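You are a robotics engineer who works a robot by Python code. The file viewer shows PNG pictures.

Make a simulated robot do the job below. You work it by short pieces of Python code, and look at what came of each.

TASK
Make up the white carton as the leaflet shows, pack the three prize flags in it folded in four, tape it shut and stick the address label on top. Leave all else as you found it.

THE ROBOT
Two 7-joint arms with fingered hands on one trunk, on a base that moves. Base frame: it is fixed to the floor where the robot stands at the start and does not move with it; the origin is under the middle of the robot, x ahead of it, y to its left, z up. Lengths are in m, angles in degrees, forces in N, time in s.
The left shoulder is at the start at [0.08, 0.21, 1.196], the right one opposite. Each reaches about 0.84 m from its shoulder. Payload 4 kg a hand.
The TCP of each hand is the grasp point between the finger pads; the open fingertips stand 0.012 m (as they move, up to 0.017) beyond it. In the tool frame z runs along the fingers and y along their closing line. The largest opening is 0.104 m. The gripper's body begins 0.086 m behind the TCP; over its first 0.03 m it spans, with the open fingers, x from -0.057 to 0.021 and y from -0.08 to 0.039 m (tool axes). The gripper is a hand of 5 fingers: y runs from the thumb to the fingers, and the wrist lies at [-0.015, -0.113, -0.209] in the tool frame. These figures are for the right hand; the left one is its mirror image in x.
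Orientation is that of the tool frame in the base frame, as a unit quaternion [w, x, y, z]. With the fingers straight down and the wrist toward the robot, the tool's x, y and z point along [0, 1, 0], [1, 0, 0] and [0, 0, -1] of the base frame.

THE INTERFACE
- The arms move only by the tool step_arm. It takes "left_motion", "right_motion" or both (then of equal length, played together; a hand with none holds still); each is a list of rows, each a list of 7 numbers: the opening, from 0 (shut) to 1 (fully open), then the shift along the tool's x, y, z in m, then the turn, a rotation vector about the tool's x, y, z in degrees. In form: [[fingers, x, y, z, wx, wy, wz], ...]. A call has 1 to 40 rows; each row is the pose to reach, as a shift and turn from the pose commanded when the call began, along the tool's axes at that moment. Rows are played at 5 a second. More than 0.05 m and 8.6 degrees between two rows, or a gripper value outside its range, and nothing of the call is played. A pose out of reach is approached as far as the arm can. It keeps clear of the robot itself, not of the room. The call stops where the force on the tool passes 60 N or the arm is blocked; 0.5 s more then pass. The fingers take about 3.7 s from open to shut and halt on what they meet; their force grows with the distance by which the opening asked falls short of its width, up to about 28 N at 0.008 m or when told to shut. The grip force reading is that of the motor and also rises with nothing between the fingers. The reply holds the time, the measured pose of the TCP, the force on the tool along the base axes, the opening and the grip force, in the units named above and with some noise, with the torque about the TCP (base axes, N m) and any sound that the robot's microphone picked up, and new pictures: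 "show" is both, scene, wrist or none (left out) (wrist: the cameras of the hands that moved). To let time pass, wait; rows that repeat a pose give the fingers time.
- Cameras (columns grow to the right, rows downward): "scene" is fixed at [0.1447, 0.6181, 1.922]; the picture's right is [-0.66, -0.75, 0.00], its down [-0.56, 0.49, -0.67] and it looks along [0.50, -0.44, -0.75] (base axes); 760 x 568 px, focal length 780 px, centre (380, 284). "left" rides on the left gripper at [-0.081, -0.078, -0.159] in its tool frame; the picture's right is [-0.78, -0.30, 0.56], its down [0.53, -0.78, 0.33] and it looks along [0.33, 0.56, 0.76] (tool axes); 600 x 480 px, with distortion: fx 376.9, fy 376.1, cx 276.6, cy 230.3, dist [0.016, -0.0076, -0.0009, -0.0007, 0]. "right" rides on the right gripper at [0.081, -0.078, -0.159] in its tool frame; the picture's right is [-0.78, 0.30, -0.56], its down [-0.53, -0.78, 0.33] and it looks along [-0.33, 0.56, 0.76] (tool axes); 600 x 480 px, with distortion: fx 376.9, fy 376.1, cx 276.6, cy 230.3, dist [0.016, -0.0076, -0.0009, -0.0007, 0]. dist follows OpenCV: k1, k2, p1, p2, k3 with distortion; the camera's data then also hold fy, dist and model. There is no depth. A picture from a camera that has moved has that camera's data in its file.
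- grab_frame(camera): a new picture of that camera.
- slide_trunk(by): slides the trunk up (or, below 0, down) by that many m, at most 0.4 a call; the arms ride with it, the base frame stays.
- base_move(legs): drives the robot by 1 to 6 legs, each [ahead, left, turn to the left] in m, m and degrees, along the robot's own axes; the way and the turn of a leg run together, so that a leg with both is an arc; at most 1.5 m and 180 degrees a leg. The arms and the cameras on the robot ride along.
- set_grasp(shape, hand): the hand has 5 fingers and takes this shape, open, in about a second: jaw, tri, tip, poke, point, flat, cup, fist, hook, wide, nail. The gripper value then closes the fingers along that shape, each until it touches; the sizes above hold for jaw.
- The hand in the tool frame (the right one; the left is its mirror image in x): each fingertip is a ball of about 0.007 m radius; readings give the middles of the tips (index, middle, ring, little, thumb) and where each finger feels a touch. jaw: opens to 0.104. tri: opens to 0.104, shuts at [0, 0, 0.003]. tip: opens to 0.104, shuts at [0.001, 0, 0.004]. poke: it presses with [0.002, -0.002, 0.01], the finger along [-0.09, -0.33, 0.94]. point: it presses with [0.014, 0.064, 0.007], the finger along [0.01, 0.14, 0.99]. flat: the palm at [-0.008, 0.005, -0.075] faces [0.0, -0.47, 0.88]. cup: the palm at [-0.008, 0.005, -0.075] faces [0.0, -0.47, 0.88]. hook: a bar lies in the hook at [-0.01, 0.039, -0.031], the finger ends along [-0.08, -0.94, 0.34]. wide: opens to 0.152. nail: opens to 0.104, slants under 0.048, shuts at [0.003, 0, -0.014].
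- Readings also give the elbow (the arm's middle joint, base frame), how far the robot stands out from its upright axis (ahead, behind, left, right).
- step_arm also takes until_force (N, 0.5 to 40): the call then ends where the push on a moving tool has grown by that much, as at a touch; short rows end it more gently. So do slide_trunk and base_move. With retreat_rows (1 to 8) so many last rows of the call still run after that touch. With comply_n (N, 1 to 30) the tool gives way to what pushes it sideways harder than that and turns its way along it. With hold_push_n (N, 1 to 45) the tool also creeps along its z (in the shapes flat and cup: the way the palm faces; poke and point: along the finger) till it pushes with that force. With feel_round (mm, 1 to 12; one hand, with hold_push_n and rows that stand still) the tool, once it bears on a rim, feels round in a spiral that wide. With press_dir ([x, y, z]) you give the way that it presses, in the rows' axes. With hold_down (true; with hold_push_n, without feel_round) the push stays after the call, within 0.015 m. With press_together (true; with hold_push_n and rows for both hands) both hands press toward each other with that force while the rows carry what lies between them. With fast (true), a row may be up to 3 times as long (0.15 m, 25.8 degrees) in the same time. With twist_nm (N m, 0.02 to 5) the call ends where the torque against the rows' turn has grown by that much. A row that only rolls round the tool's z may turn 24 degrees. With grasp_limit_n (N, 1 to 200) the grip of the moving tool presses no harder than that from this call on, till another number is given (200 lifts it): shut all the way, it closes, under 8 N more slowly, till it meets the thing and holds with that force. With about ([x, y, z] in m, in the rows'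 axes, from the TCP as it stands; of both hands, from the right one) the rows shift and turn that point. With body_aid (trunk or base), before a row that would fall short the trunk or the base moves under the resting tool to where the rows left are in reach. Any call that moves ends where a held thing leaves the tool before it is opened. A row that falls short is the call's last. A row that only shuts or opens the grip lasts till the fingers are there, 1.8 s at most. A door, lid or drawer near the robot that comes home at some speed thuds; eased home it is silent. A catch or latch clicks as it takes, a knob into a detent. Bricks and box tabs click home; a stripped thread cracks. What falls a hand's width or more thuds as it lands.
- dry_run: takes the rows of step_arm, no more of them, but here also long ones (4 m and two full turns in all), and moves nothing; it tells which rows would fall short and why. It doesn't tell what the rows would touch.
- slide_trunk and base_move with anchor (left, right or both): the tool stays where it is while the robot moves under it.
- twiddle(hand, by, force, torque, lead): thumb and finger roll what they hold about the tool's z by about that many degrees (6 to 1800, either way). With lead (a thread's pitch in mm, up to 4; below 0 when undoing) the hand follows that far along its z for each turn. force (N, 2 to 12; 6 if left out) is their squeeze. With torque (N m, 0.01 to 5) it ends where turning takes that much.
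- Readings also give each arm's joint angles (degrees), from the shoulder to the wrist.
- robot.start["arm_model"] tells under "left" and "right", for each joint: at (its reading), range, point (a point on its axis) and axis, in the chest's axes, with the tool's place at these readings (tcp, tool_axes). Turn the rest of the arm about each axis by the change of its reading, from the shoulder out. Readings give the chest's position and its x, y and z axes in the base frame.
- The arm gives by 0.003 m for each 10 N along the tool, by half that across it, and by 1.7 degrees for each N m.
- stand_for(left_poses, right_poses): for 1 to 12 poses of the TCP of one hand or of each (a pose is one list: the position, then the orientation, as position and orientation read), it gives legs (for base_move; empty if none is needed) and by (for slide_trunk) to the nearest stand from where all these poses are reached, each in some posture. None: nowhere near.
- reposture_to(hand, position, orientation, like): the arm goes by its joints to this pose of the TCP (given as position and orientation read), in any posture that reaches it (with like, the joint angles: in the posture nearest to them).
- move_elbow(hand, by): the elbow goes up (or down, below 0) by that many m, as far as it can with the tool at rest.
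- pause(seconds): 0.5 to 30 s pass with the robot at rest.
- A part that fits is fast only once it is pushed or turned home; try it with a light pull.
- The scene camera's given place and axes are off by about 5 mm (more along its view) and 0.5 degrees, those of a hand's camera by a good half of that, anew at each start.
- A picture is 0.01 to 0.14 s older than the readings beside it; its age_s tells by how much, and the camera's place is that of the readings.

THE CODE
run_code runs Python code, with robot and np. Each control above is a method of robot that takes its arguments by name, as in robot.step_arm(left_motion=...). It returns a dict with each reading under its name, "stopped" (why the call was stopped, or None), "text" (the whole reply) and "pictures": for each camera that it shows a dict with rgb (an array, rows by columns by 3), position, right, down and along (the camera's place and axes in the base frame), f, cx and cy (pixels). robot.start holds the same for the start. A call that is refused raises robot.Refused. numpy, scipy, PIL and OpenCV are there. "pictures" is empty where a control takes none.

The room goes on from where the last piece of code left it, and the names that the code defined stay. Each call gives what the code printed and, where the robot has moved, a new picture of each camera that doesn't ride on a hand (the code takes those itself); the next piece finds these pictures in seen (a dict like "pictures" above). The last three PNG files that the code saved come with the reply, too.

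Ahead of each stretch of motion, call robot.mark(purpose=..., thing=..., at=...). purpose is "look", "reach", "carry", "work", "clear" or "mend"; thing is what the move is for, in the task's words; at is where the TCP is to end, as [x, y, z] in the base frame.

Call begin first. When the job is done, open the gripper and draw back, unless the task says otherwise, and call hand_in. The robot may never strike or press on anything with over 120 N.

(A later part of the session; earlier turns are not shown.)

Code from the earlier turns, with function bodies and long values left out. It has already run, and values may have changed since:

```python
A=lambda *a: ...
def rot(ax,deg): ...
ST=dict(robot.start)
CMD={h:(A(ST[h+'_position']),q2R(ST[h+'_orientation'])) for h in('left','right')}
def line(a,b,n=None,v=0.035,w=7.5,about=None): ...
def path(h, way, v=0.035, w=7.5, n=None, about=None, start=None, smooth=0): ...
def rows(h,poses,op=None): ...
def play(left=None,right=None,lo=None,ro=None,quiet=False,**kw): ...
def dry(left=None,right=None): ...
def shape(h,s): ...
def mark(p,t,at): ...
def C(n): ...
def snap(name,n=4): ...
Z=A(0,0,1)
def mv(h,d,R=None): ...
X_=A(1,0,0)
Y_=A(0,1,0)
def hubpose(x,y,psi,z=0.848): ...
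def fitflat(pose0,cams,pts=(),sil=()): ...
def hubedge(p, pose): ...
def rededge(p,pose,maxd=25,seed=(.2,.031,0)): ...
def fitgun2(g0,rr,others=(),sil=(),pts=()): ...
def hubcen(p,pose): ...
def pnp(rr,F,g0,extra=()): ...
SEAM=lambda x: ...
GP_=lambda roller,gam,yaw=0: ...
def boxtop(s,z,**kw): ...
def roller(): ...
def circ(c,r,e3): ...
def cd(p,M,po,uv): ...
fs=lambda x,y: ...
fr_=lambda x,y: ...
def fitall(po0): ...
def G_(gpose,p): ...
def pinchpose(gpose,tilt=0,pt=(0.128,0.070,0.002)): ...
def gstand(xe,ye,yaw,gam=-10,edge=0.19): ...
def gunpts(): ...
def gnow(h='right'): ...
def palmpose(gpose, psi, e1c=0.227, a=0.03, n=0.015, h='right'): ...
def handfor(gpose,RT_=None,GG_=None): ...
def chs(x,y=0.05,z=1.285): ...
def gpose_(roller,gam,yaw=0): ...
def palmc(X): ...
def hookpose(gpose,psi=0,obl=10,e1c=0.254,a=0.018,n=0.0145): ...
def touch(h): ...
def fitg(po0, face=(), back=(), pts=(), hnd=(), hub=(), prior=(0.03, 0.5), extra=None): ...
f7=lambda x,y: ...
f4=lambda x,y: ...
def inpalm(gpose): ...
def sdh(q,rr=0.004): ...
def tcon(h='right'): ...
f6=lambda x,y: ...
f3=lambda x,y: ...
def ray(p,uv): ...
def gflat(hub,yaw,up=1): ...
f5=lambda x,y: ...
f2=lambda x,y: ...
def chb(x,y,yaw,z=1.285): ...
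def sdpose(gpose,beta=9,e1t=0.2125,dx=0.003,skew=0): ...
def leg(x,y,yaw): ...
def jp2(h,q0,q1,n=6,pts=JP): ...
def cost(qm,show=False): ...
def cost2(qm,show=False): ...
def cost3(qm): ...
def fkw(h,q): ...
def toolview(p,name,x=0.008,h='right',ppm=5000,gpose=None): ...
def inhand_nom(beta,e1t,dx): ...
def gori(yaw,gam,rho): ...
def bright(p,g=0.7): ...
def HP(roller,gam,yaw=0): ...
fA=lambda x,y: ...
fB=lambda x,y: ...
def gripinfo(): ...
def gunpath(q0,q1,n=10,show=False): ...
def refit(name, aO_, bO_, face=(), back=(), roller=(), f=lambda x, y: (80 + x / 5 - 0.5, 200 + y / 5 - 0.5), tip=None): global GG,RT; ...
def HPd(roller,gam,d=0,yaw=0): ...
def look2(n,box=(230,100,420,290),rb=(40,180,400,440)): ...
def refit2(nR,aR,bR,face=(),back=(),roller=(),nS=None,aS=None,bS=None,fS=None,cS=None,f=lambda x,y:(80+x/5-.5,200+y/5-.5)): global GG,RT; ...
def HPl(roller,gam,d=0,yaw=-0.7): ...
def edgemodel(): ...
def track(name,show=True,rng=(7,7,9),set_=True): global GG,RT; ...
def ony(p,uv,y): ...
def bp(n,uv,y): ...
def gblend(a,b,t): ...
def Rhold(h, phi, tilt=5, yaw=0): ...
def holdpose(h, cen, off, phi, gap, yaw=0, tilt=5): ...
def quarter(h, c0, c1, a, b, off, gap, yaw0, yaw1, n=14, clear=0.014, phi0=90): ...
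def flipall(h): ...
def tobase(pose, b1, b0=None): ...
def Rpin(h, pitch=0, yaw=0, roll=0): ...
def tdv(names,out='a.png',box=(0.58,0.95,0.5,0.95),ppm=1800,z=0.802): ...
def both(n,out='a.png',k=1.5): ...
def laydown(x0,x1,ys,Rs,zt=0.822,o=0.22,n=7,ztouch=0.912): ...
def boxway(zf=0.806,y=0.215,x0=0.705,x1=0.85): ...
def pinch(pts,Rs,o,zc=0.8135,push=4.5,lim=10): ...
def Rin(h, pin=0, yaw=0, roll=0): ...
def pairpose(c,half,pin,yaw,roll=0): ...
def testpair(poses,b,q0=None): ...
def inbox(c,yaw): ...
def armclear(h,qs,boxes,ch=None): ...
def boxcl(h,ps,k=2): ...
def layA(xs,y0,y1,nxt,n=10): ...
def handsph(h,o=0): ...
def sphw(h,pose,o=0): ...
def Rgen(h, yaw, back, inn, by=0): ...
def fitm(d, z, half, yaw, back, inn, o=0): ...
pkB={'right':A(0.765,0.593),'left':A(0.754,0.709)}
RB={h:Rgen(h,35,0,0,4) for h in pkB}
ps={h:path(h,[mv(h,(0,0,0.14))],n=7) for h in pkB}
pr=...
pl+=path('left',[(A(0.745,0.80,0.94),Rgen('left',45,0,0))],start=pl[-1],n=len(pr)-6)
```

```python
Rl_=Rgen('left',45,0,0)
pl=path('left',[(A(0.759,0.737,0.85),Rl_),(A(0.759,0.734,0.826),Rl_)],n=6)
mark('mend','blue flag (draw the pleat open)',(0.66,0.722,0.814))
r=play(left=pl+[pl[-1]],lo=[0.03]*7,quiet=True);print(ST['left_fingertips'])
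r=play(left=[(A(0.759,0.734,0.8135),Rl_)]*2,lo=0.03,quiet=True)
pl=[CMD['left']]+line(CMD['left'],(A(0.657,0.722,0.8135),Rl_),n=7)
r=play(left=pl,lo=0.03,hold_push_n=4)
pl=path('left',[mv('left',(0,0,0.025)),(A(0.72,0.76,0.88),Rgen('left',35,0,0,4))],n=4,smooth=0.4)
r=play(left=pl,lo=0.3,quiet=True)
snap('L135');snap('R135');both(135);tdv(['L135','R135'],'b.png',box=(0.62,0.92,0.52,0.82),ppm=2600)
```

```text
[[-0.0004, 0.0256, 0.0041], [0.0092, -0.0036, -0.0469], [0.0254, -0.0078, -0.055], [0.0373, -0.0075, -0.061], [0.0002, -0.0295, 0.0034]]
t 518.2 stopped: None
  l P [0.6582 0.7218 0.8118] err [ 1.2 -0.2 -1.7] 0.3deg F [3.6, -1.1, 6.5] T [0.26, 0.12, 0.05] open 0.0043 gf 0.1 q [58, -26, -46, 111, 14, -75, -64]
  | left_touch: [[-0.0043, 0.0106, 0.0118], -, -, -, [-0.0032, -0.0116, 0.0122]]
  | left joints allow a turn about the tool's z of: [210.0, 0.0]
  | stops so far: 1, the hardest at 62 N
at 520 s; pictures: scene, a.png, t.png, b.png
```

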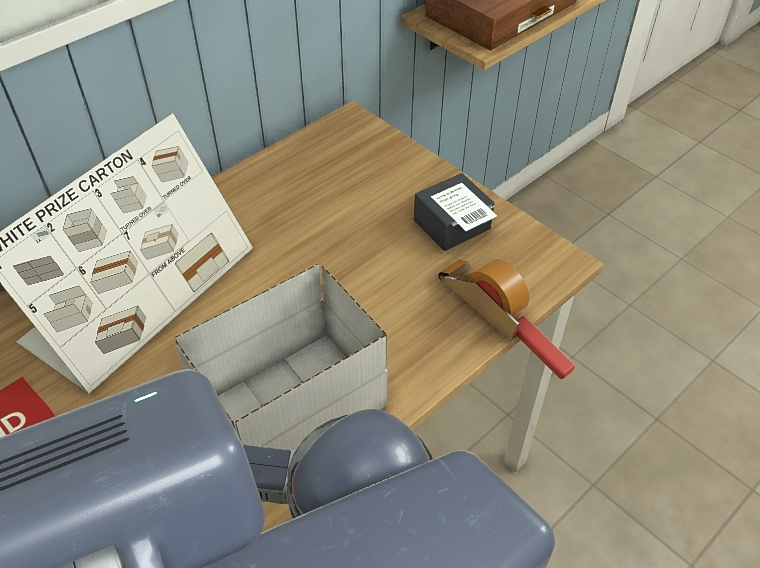

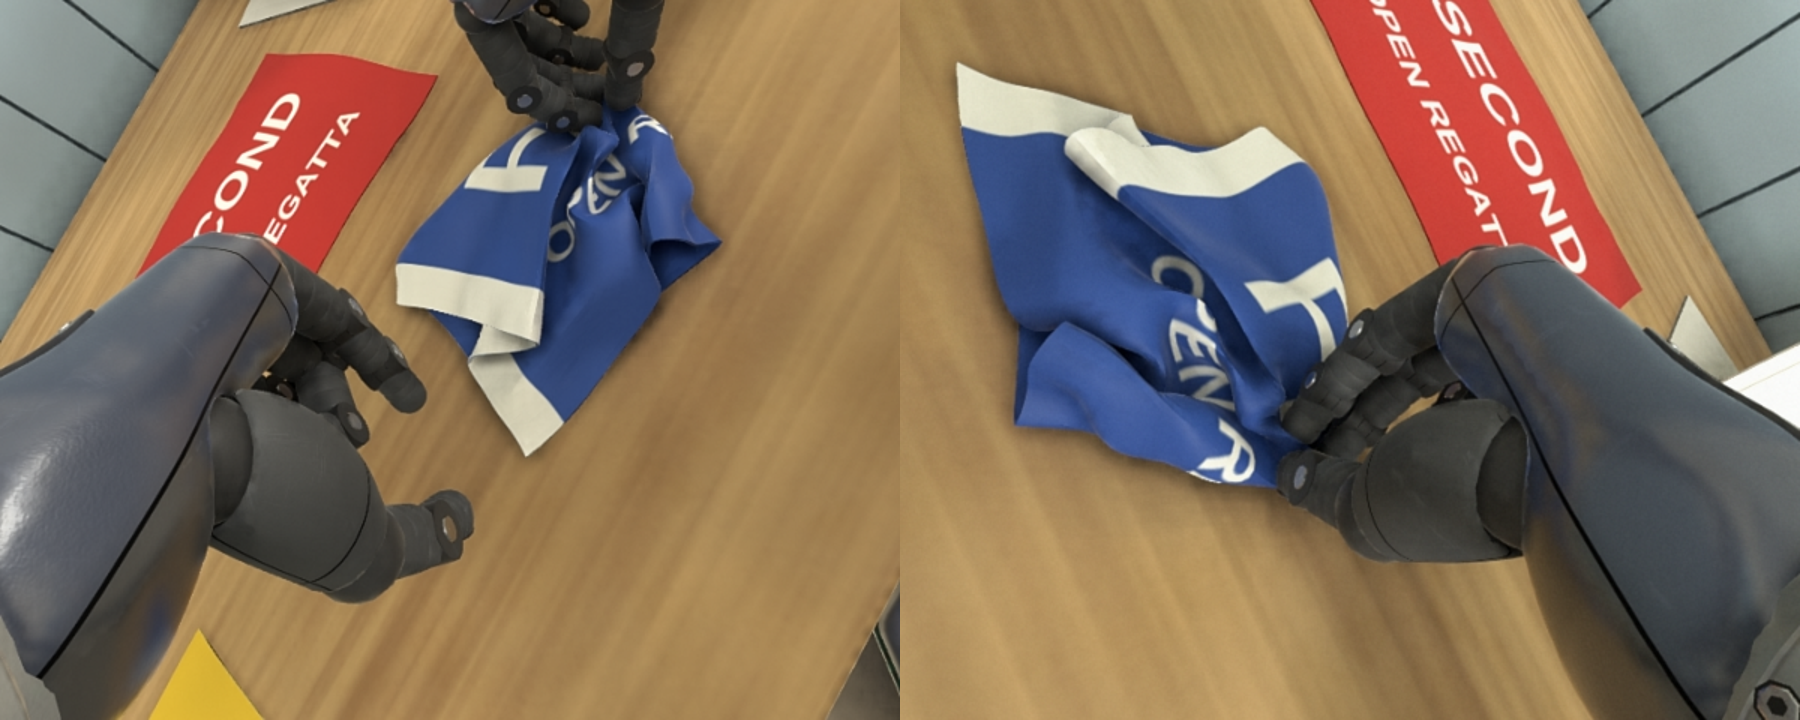

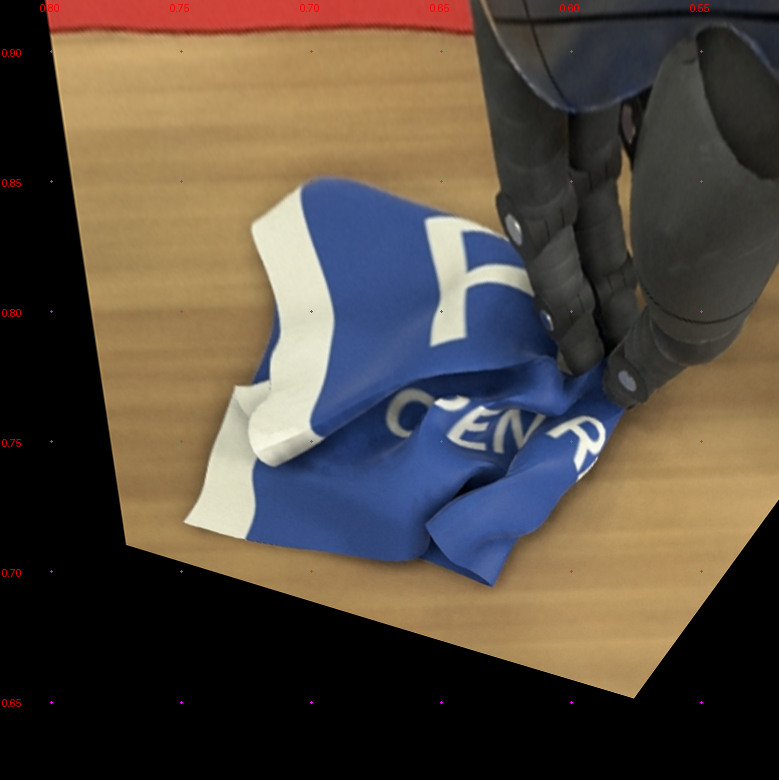

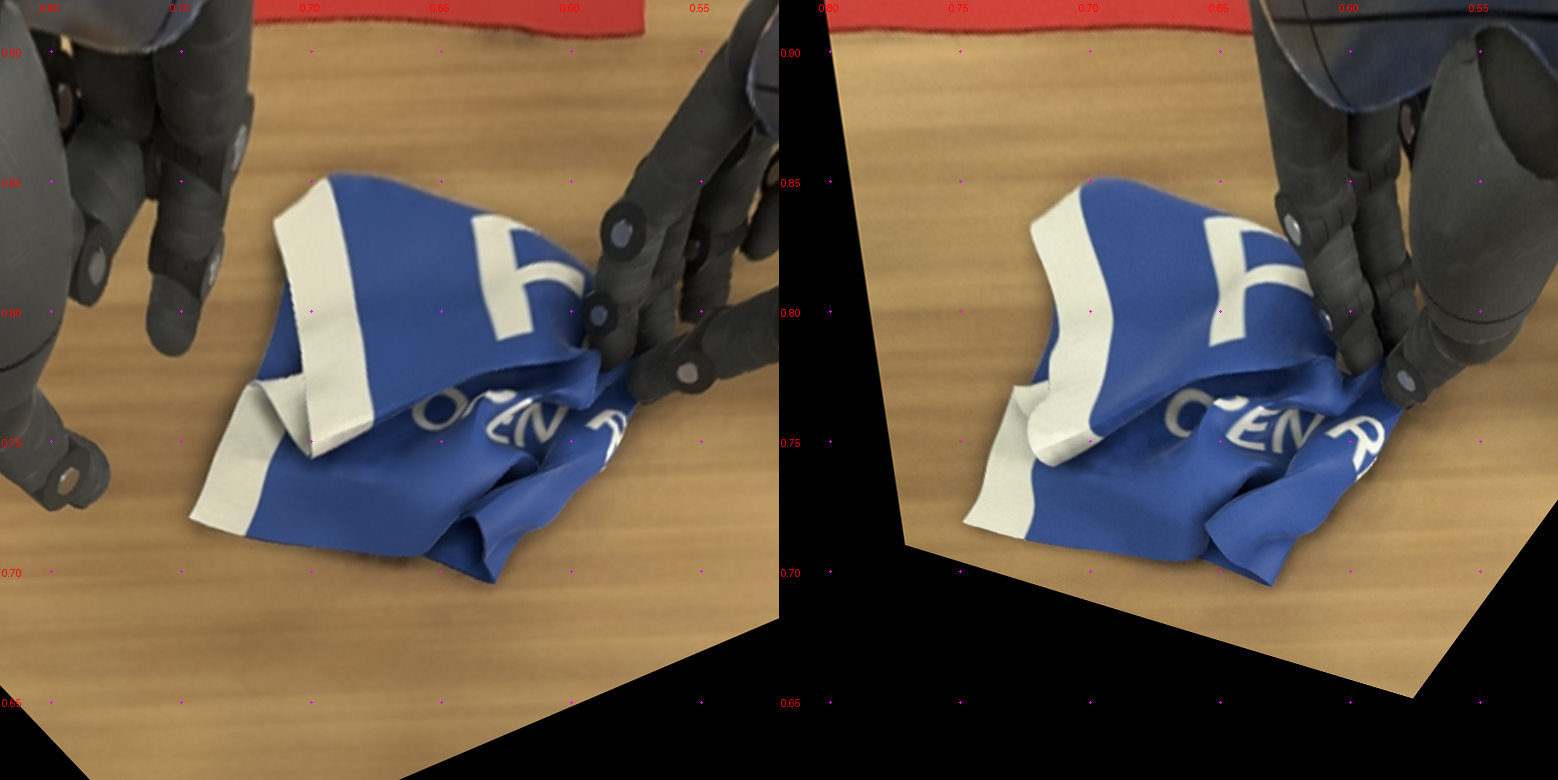

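```python
P,R=CMD['right']
r=play(right=[(P,R),(P+A(0,0,0.02),R),(P+A(-0.01,0.005,0.05),R)],ro=0.3,quiet=True)
shape('right','tip')
pk={'left':A(0.735,0.728),'right':A(0.7135,0.6315)};RB={'left':Rgen('left',15,0,0),'right':Rgen('right',55,0,0)}
ps={h:path(h,[(A(*pk[h],0.845),RB[h])],n=5) for h in pk}
W0,r0=sphw('left',ps['left'][-1],0.24);W1,r1=sphw('right',ps['right'][-1],0.24);print((np.linalg.norm(W0[:,None]-W1[None],axis=2)-r0[:,None]-r1[None]).min())
r=dry(ps['left'],ps['right'])
mark('mend','blue flag (pinch both near corners)',(*pk['right'],0.814))
if 'every row' in r['text']:
    r=play(ps['left'],ps['right'],lo=0.24,ro=0.24)
    snap('L136');snap('R136');both(136);tdv(['L136','R136'],'b.png',box=(0.62,0.92,0.52,0.82),ppm=2600)
```

```text
right tip [[0.0005, 0.0575, 0.0023], [-0.0075, -0.0037, -0.0422], [-0.0243, -0.0078, -0.0529], [-0.0367, -0.0094, -0.0581], [-0.0003, -0.0597, 0.0025]] None
0.024136596471807034
every row is in reach
left fingertips at the last pose, as now bent (base frame): [[0.756, 0.723, 0.837], [0.733, 0.738, 0.889], [0.734, 0.755, 0.898], [0.736, 0.766, 0.904], [0.711, 0.735, 0.839]]
right fingertips at the last pose, as now bent (base frame): [[0.748, 0.679, 0.841], [0.72, 0.623, 0.887], [0.731, 0.611, 0.897], [0.74, 0.603, 0.902], [0.681, 0.583, 0.841]]
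t 524.0 stopped: None
  l P [0.7349 0.7284 0.8416] err [-0.1  0.4 -3.4] 0.6deg F [1.8, -1.2, 0.1] T [0.15, 0.33, -0.04] open 0.0238 gf 0.1 q [70, -15, -74, 108, -5, -68, -16]
  r P [0.7155 0.631  0.8426] err [ 2.  -0.5 -2.4] 0.4deg F [1.2, -0.3, 2.5] T [-0.27, 0.28, 0.15] open 0.0261 gf 3.6 q [45, 33, -93, 100, 34, -59, -1]
  | left joints allow a turn about the tool's z of: [210.0, -110.0]
  | right joints allow a turn about the tool's z of: [90.0, -180.0]
  | stops so far: 1, the hardest at 62 N
at 524 s; pictures: scene, a.png, t.png, b.png
```

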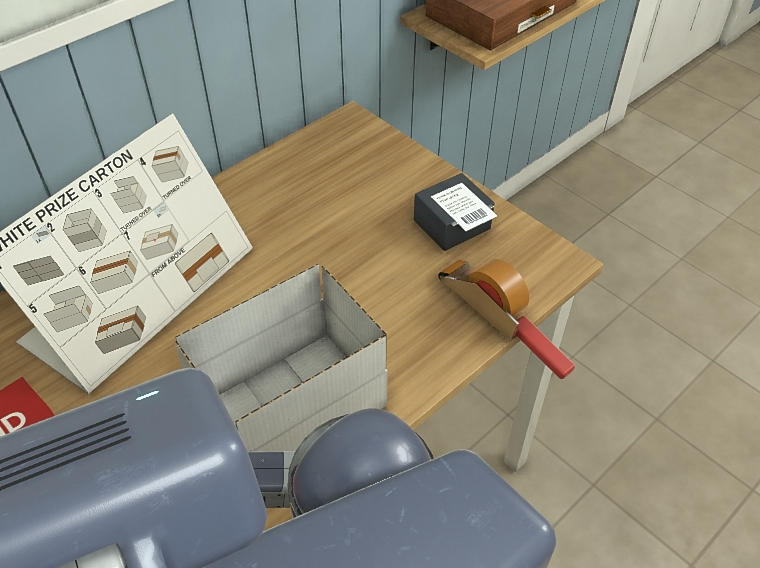

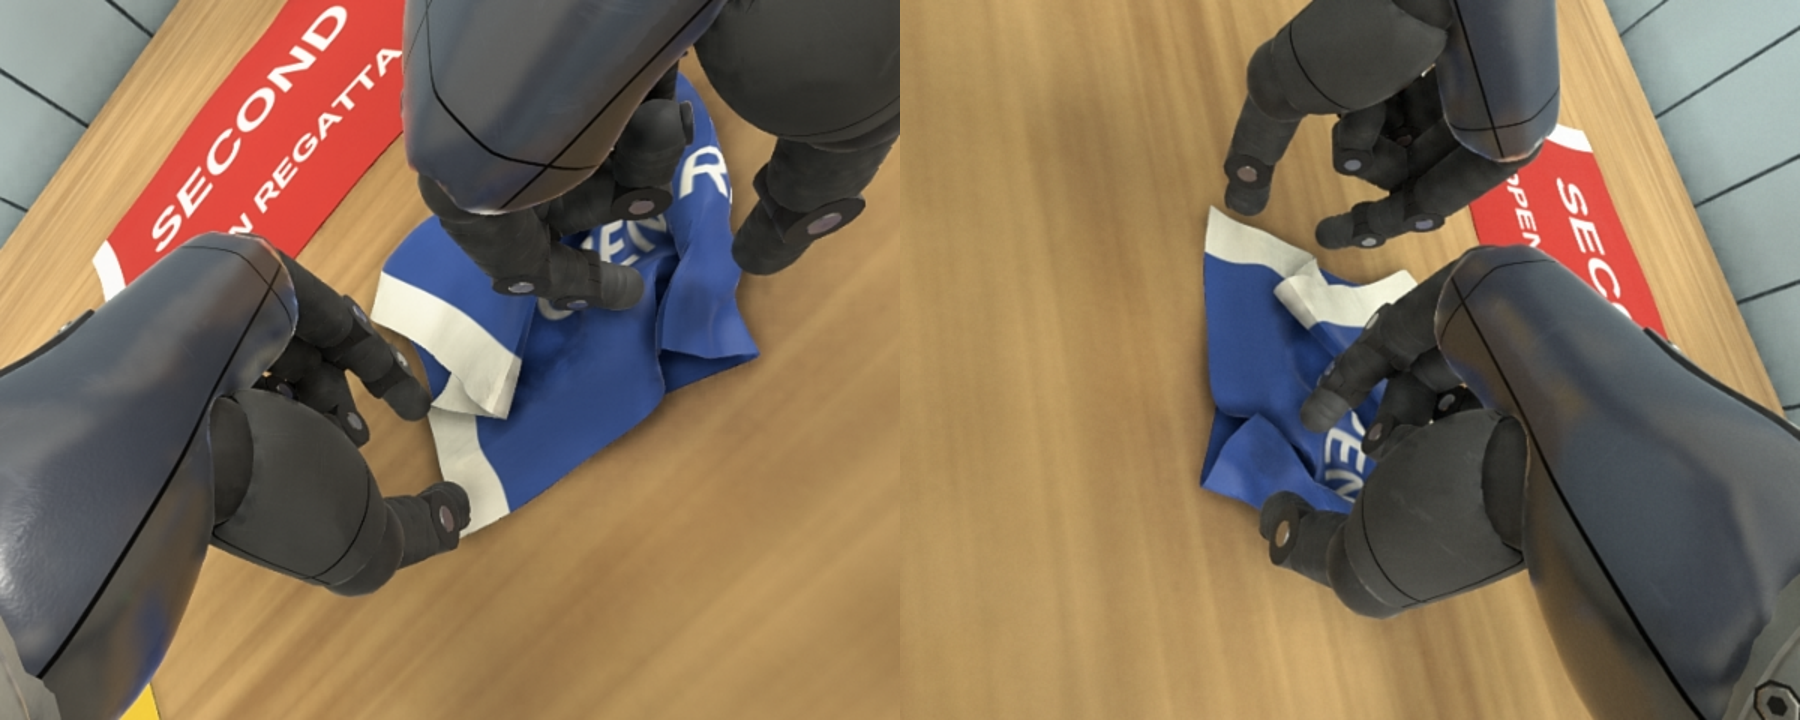

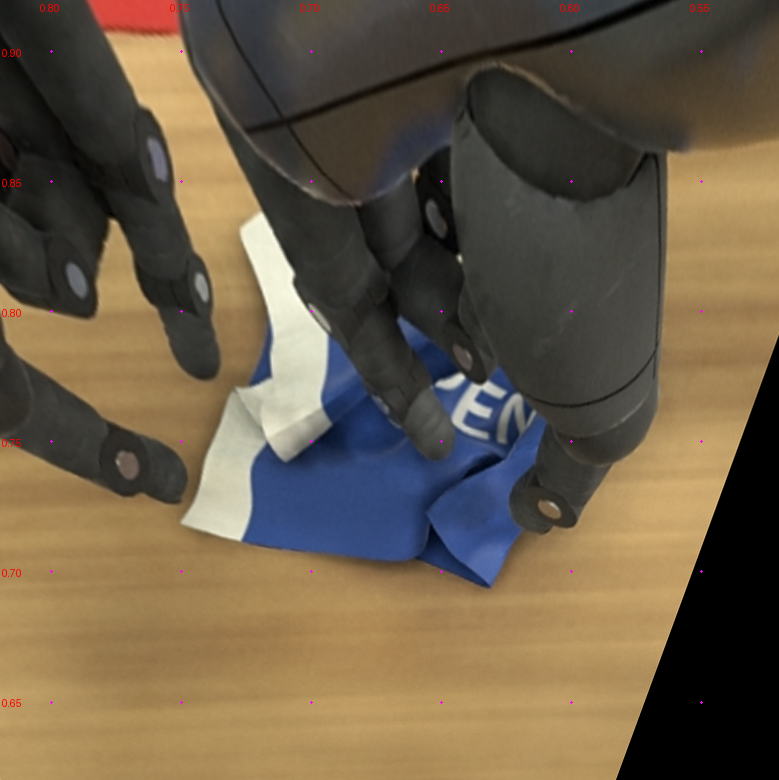

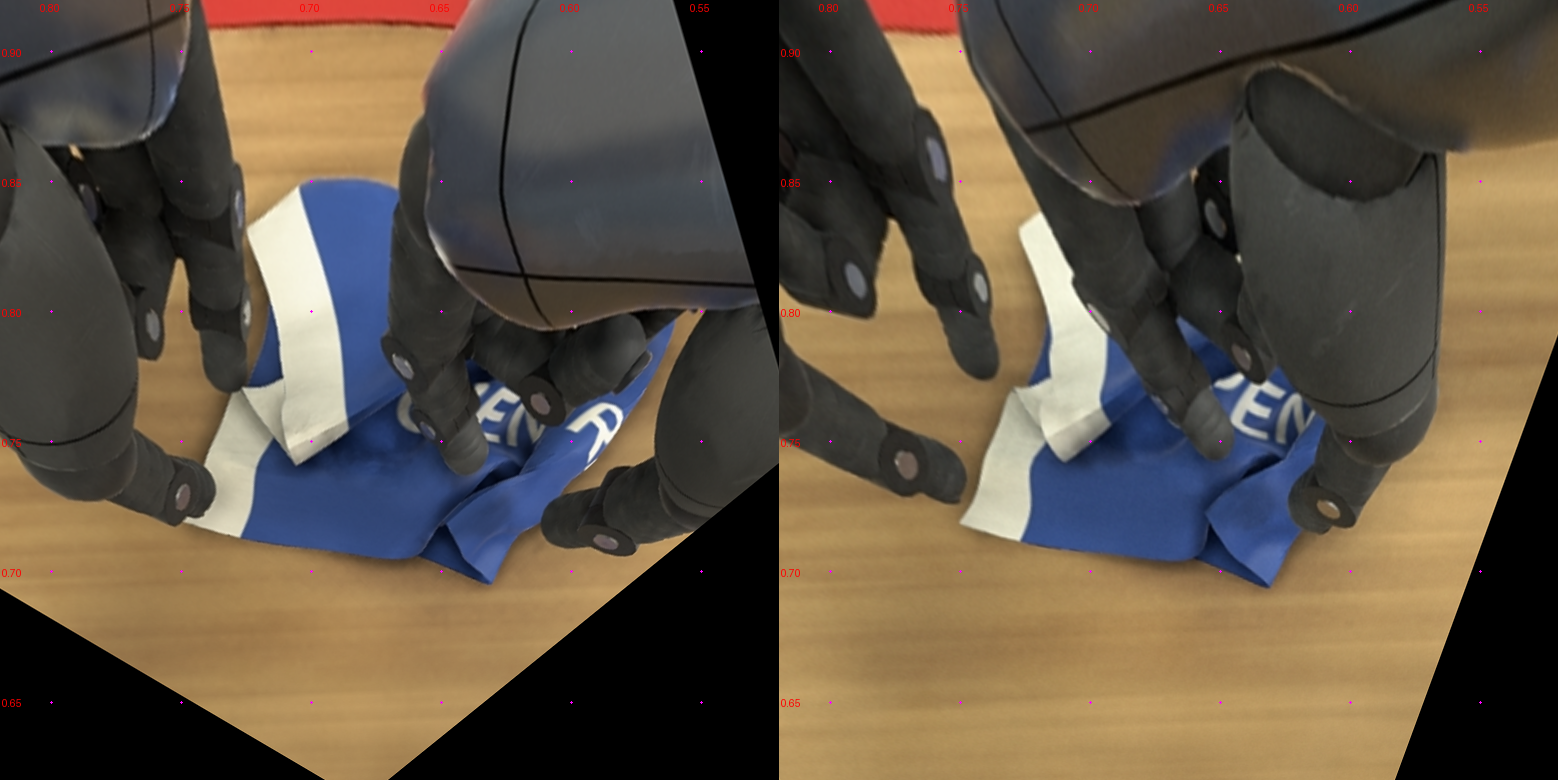

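```python
pk={'left':A(0.729,0.7265),'right':A(0.7115,0.6315)}
r=pinch(pk,RB,0.21)
snap('L137');snap('R137');both(137)
```

```text
t 527.6 stopped: None
  l P [0.7277 0.726  0.8126] err [-1.3 -0.5 -0.9] 0.5deg F [0.6, -3.4, 3.8] T [0.42, 0.15, 0.15] open 0.0 gf 9.7 q [64, -19, -65, 105, -5, -61, -19]
  r P [0.713  0.631  0.8152] err [ 1.5 -0.5  1.7] 0.6deg F [0.4, -0.9, 4.1] T [0.01, 0.09, 0.04] open 0.0 gf 9.8 q [47, 31, -96, 96, 33, -55, -4]
  | left_mean force: [1.16, -2.83, 4.64]
  | right_mean force: [0.68, -1.17, 4.98]
  | left joints allow a turn about the tool's z of: [210.0, -110.0]
  | right joints allow a turn about the tool's z of: [90.0, -180.0]
  | stops so far: 1, the hardest at 62 N
left [[-0.002, 0.0037, 0.0047], [0.0094, -0.0042, -0.0561], [0.025, -0.0073, -0.0627], [0.0359, -0.0074, -0.0683], [0.0009, -0.0044, 0.0041]]
right [[0.0014, 0.0064, 0.0051], [-0.0084, -0.0034, -0.0541], [-0.0248, -0.0083, -0.0615], [-0.036, -0.0087, -0.0696], [0.0003, -0.0094, 0.0038]]
at 528 s; pictures: scene, a.png
```

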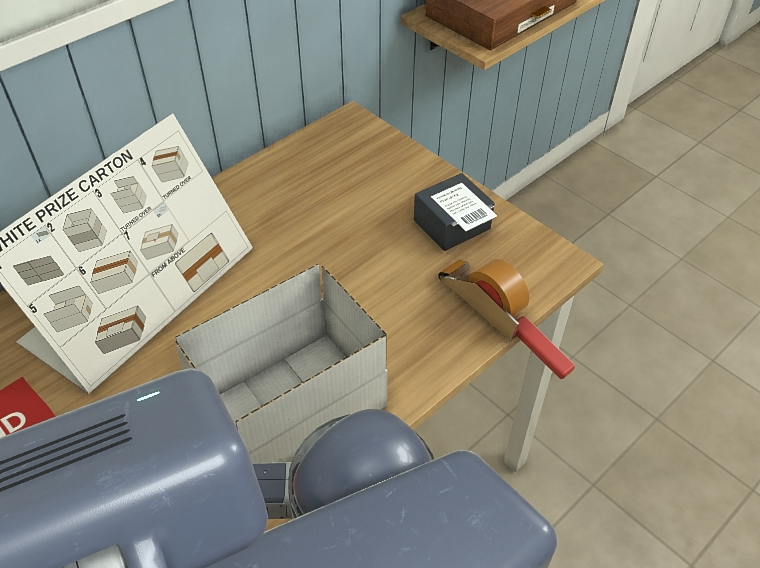

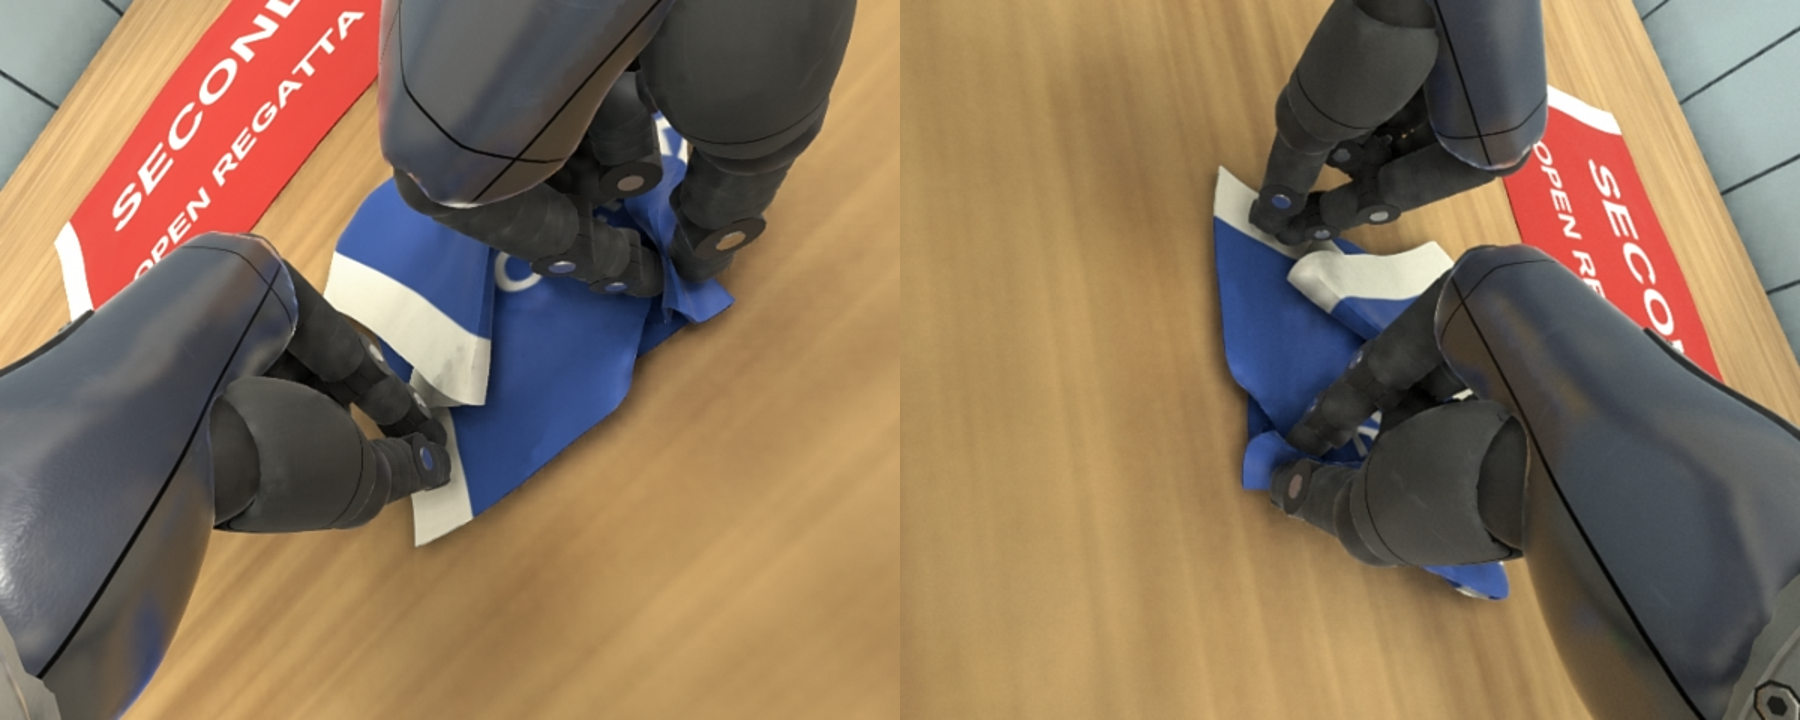

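```python
pl=[CMD['left']]+path('left',[mv('left',(0,0,0.02)),(A(0.715,0.735,0.85),Rgen('left',60,0,0))],n=7,smooth=0.3)
pr=[CMD['right']]*3+path('right',[(A(0.695,0.598,0.826),Rgen('right',35,0,0))],n=5)
r=dry(pl,pr)
r=play(pl,pr,lo=0.33,ro=0)
snap('L138');snap('R138');both(138);tdv(['L138','R138'],'b.png',box=(0.62,0.92,0.52,0.82),ppm=2600)
```

```text
every row is in reach
left fingertips at the last pose, as now bent (base frame): [[0.715, 0.732, 0.845], [0.721, 0.744, 0.905], [0.733, 0.755, 0.912], [0.742, 0.761, 0.917], [0.713, 0.741, 0.845]]
right fingertips at the last pose, as now bent (base frame): [[0.7, 0.603, 0.82], [0.697, 0.59, 0.88], [0.703, 0.574, 0.887], [0.71, 0.564, 0.894], [0.688, 0.593, 0.821]]
t 530.3 stopped: None
  l P [0.7153 0.7356 0.8496] err [ 0.3  0.6 -0.4] 0.5deg F [-0.4, -1.6, -0.9] T [0.15, 0.01, -0.12] open 0.0365 gf 0.1 q [62, 9, -68, 103, 37, -82, -49]
  r P [0.6952 0.5982 0.8255] err [ 0.2  0.2 -0.5] 0.4deg F [1.0, 0.3, -0.3] T [-0.11, 0.22, -0.1] open 0.0 gf 10.1 q [67, 23, -111, 107, 13, -61, 14]
  | left joints allow a turn about the tool's z of: [180.0, -170.0]
  | right joints allow a turn about the tool's z of: [150.0, -210.0]
  | stops so far: 1, the hardest at 62 N
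at 530 s; pictures: scene, a.png, t.png, b.png
```

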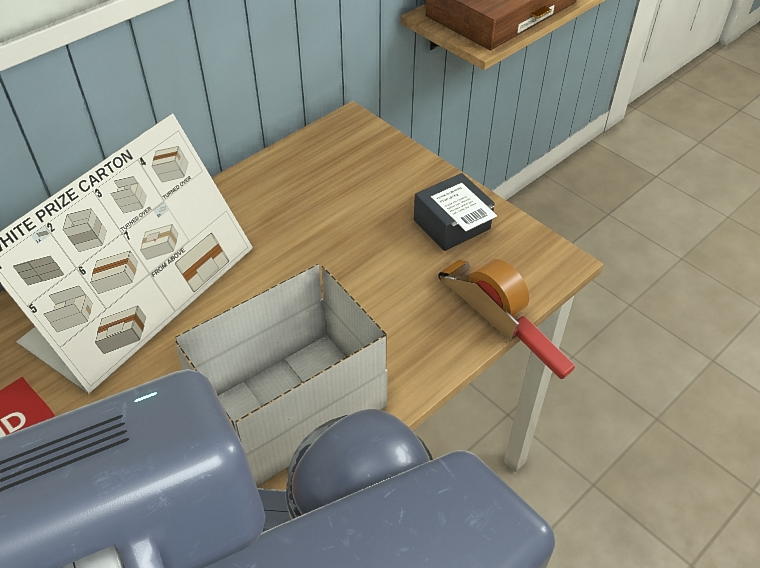

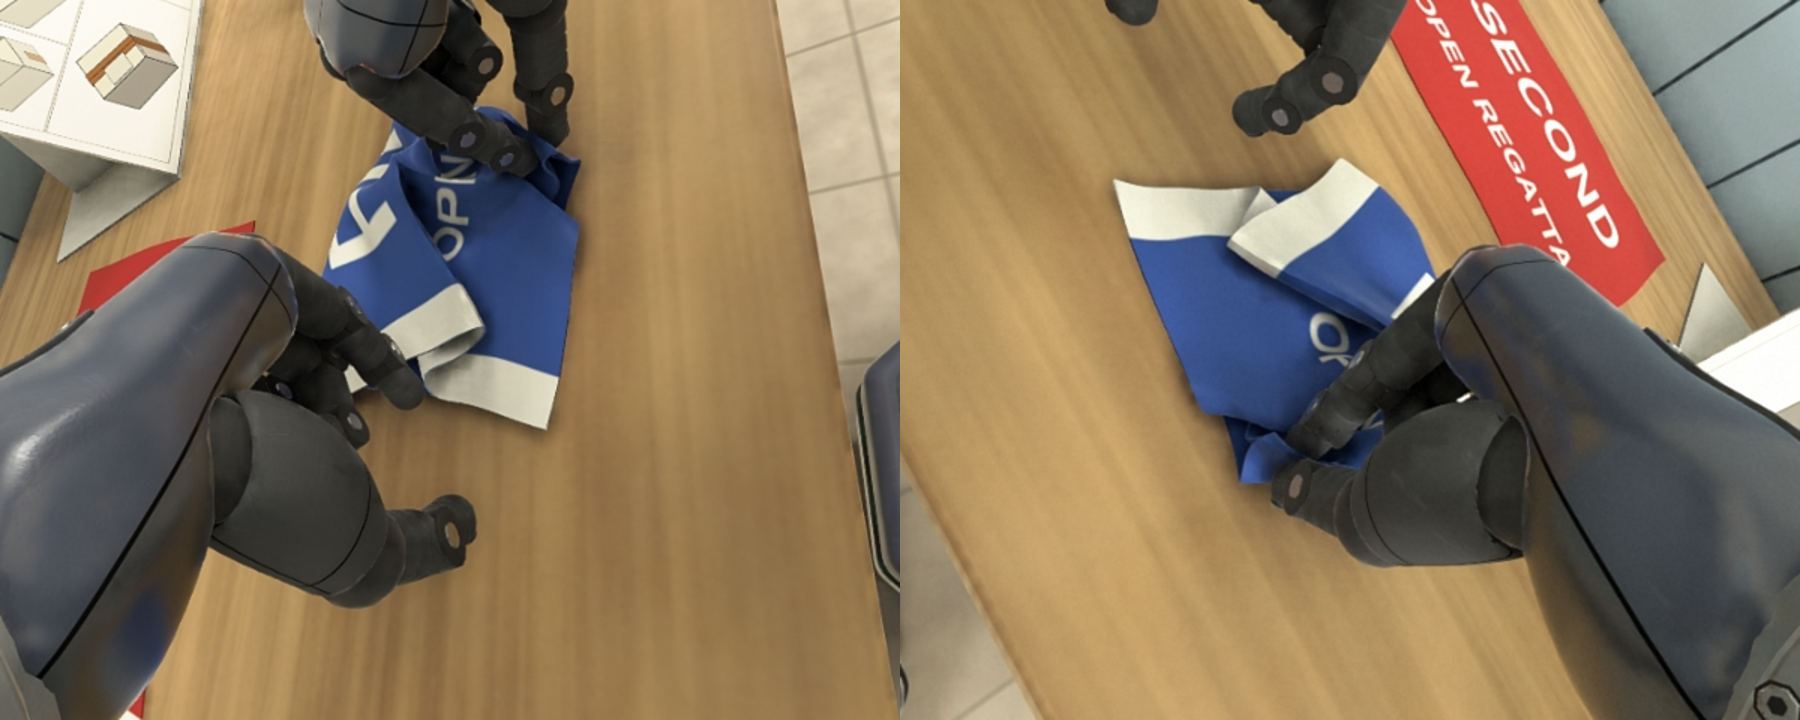

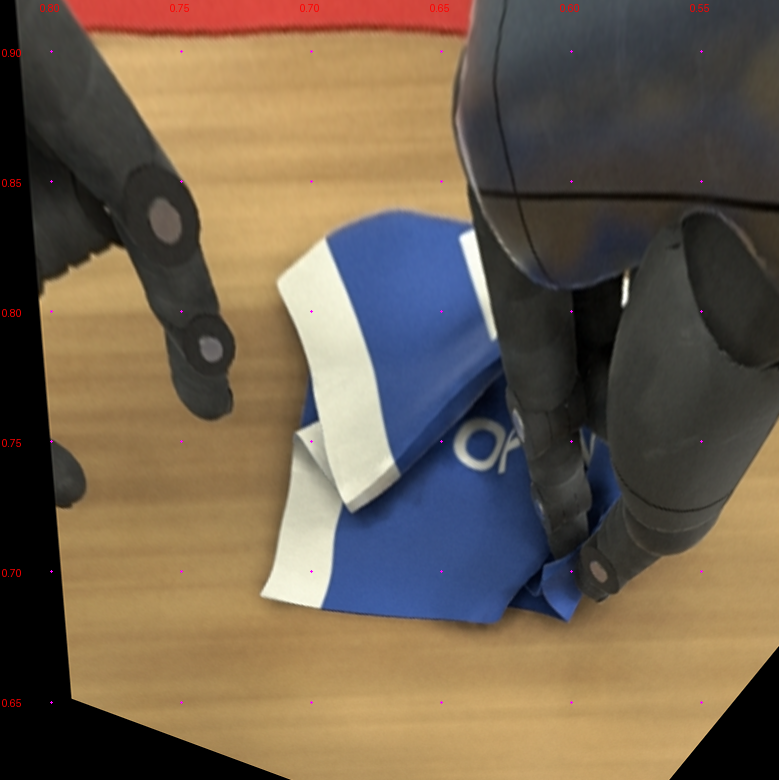

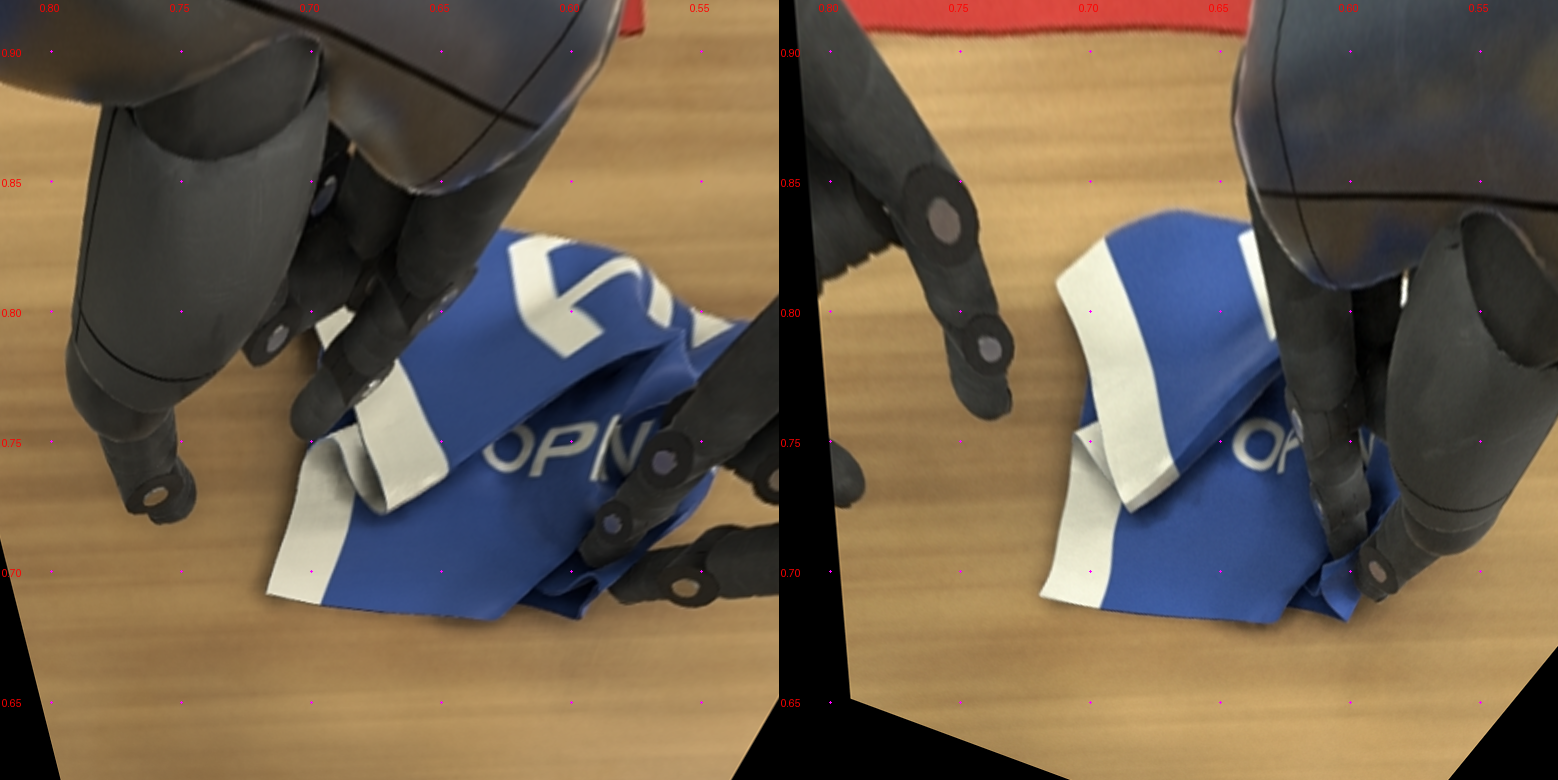

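```python
def gapLR(pl,pr,ol=0.3,orr=0):
    W0,r0=sphw('left',pl,ol);W1,r1=sphw('right',pr,orr);return round((np.linalg.norm(W0[:,None]-W1[None],axis=2)-r0[:,None]-r1[None]).min(),3)
pk={'left':A(0.7025,0.684)};RL_=Rgen('left',83,0,0)
pr=path('right',[(A(0.695,0.596,0.828),Rgen('right',12,0,-20))],n=5)
pl=path('left',[(A(*pk['left'],0.845),RL_)],n=5)
print(gapLR((A(*pk['left'],0.8135),RL_),pr[-1]),gapLR(pl[-1],pr[-1]),boxcl('right',pr))
r=dry(pl+[(A(*pk['left'],0.8135),RL_)],pr+[pr[-1]])
if 'every row' in r['text']:
    r=play(pl,pr,lo=0.31,ro=0,quiet=True)
    r=pinch(pk,{'left':RL_},0.31,push=5.5)
    snap('L139');snap('R139');both(139)
```

```text
0.028 0.032 (19, np.float64(0.0), np.float64(0.14), array([  84.,   30., -127.,  109.,   10.,  -46.,   47.]))
every row is in reach
left fingertips at the last pose, as now bent (base frame): [[0.706, 0.661, 0.809], [0.711, 0.69, 0.86], [0.726, 0.695, 0.868], [0.738, 0.698, 0.875], [0.7, 0.71, 0.81]]
right fingertips at the last pose, as now bent (base frame): [[0.701, 0.6, 0.823], [0.695, 0.568, 0.88], [0.697, 0.55, 0.88], [0.697, 0.537, 0.88], [0.686, 0.596, 0.823]]
t 535.3 stopped: None
  l P [0.7027 0.6842 0.8112] err [ 0.2  0.2 -2.3] 0.3deg F [2.7, -3.6, 7.4] T [0.37, 0.35, -0.14] open 0.0128 gf 10.4 q [49, 18, -70, 91, 49, -78, -61]
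  | left_mean force: [1.96, -2.55, 4.11]
  | right_mean force: [-0.17, 0.31, 0.77]
  | left joints allow a turn about the tool's z of: [160.0, -60.0]
  | stops so far: 1, the hardest at 62 N
left [[-0.0018, 0.0077, 0.0019], [0.0078, -0.0014, -0.0593], [0.0249, -0.0054, -0.0652], [0.0376, -0.0059, -0.0705], [-0.0007, -0.0047, 0.0001]]
at 536 s; pictures: scene, a.png
```

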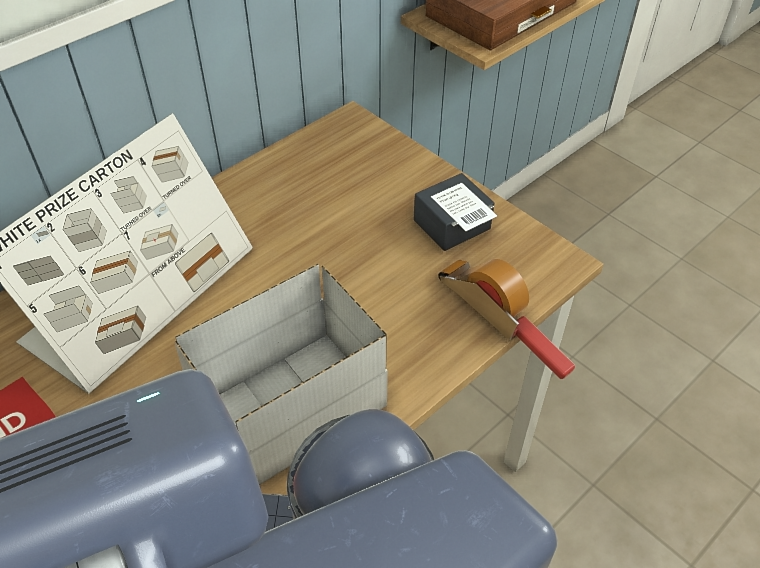

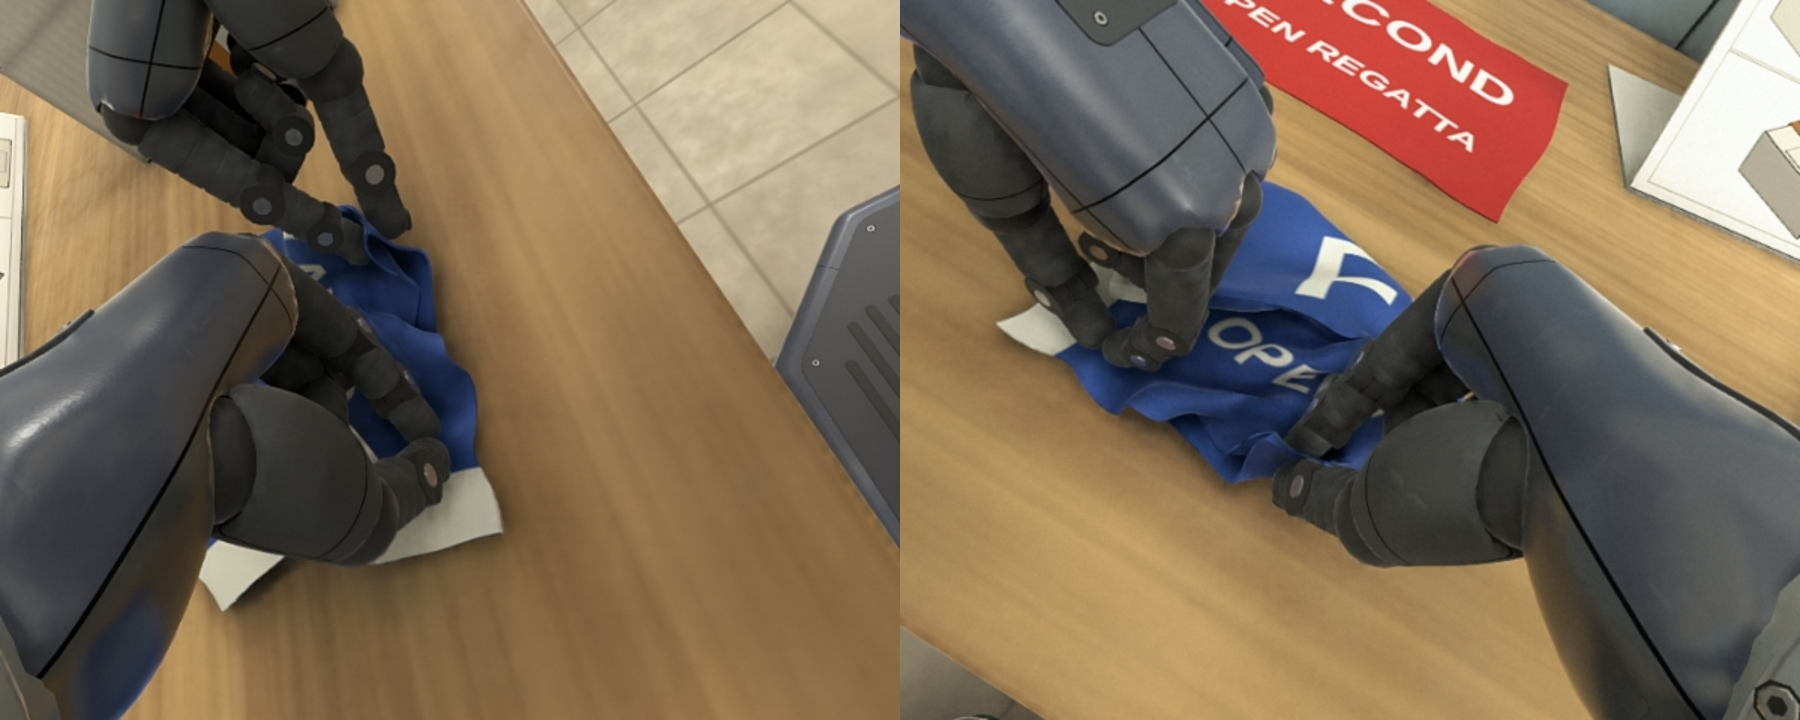

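```python
ps={h:line(CMD[h],mv(h,(0,0.008 if h=='left' else 0,0.04)),n=3) for h in('left','right')}
r=play(ps['left'],ps['right'],lo=0,ro=0);print(ST['left_fingertips'][::4])
snap('L140');snap('R140');both(140)
```

```text
t 536.4 stopped: stopped in row 3 (left hand): the held thing left the tool; the commanded pose is now the measured one
  l P [0.7027 0.6912 0.8421] err [ 0.  -1.  -9.1] 0.2deg F [2.0, -2.5, 0.0] T [0.31, 0.35, -0.28] open 0.002 gf 0.0 q [48, 20, -68, 96, 51, -83, -58]
  r P [0.6954 0.5965 0.8612] err [ 0.4  0.5 -6.8] 0.3deg F [-0.2, 0.1, -0.9] T [-0.11, 0.01, -0.1] open 0.0 gf 9.7 q [86, 26, -124, 114, 12, -53, 41]
  | left joints allow a turn about the tool's z of: [160.0, -70.0]
  | right joints allow a turn about the tool's z of: [130.0, -40.0]
  | stops so far: 1, the hardest at 62 N
  | stopped in row 3 (left hand): the held thing left the tool; the commanded pose is now the measured one
[[-0.0015, 0.0093, 0.004], [0.0007, -0.0048, 0.0028]]
at 536 s; pictures: scene, a.png
```

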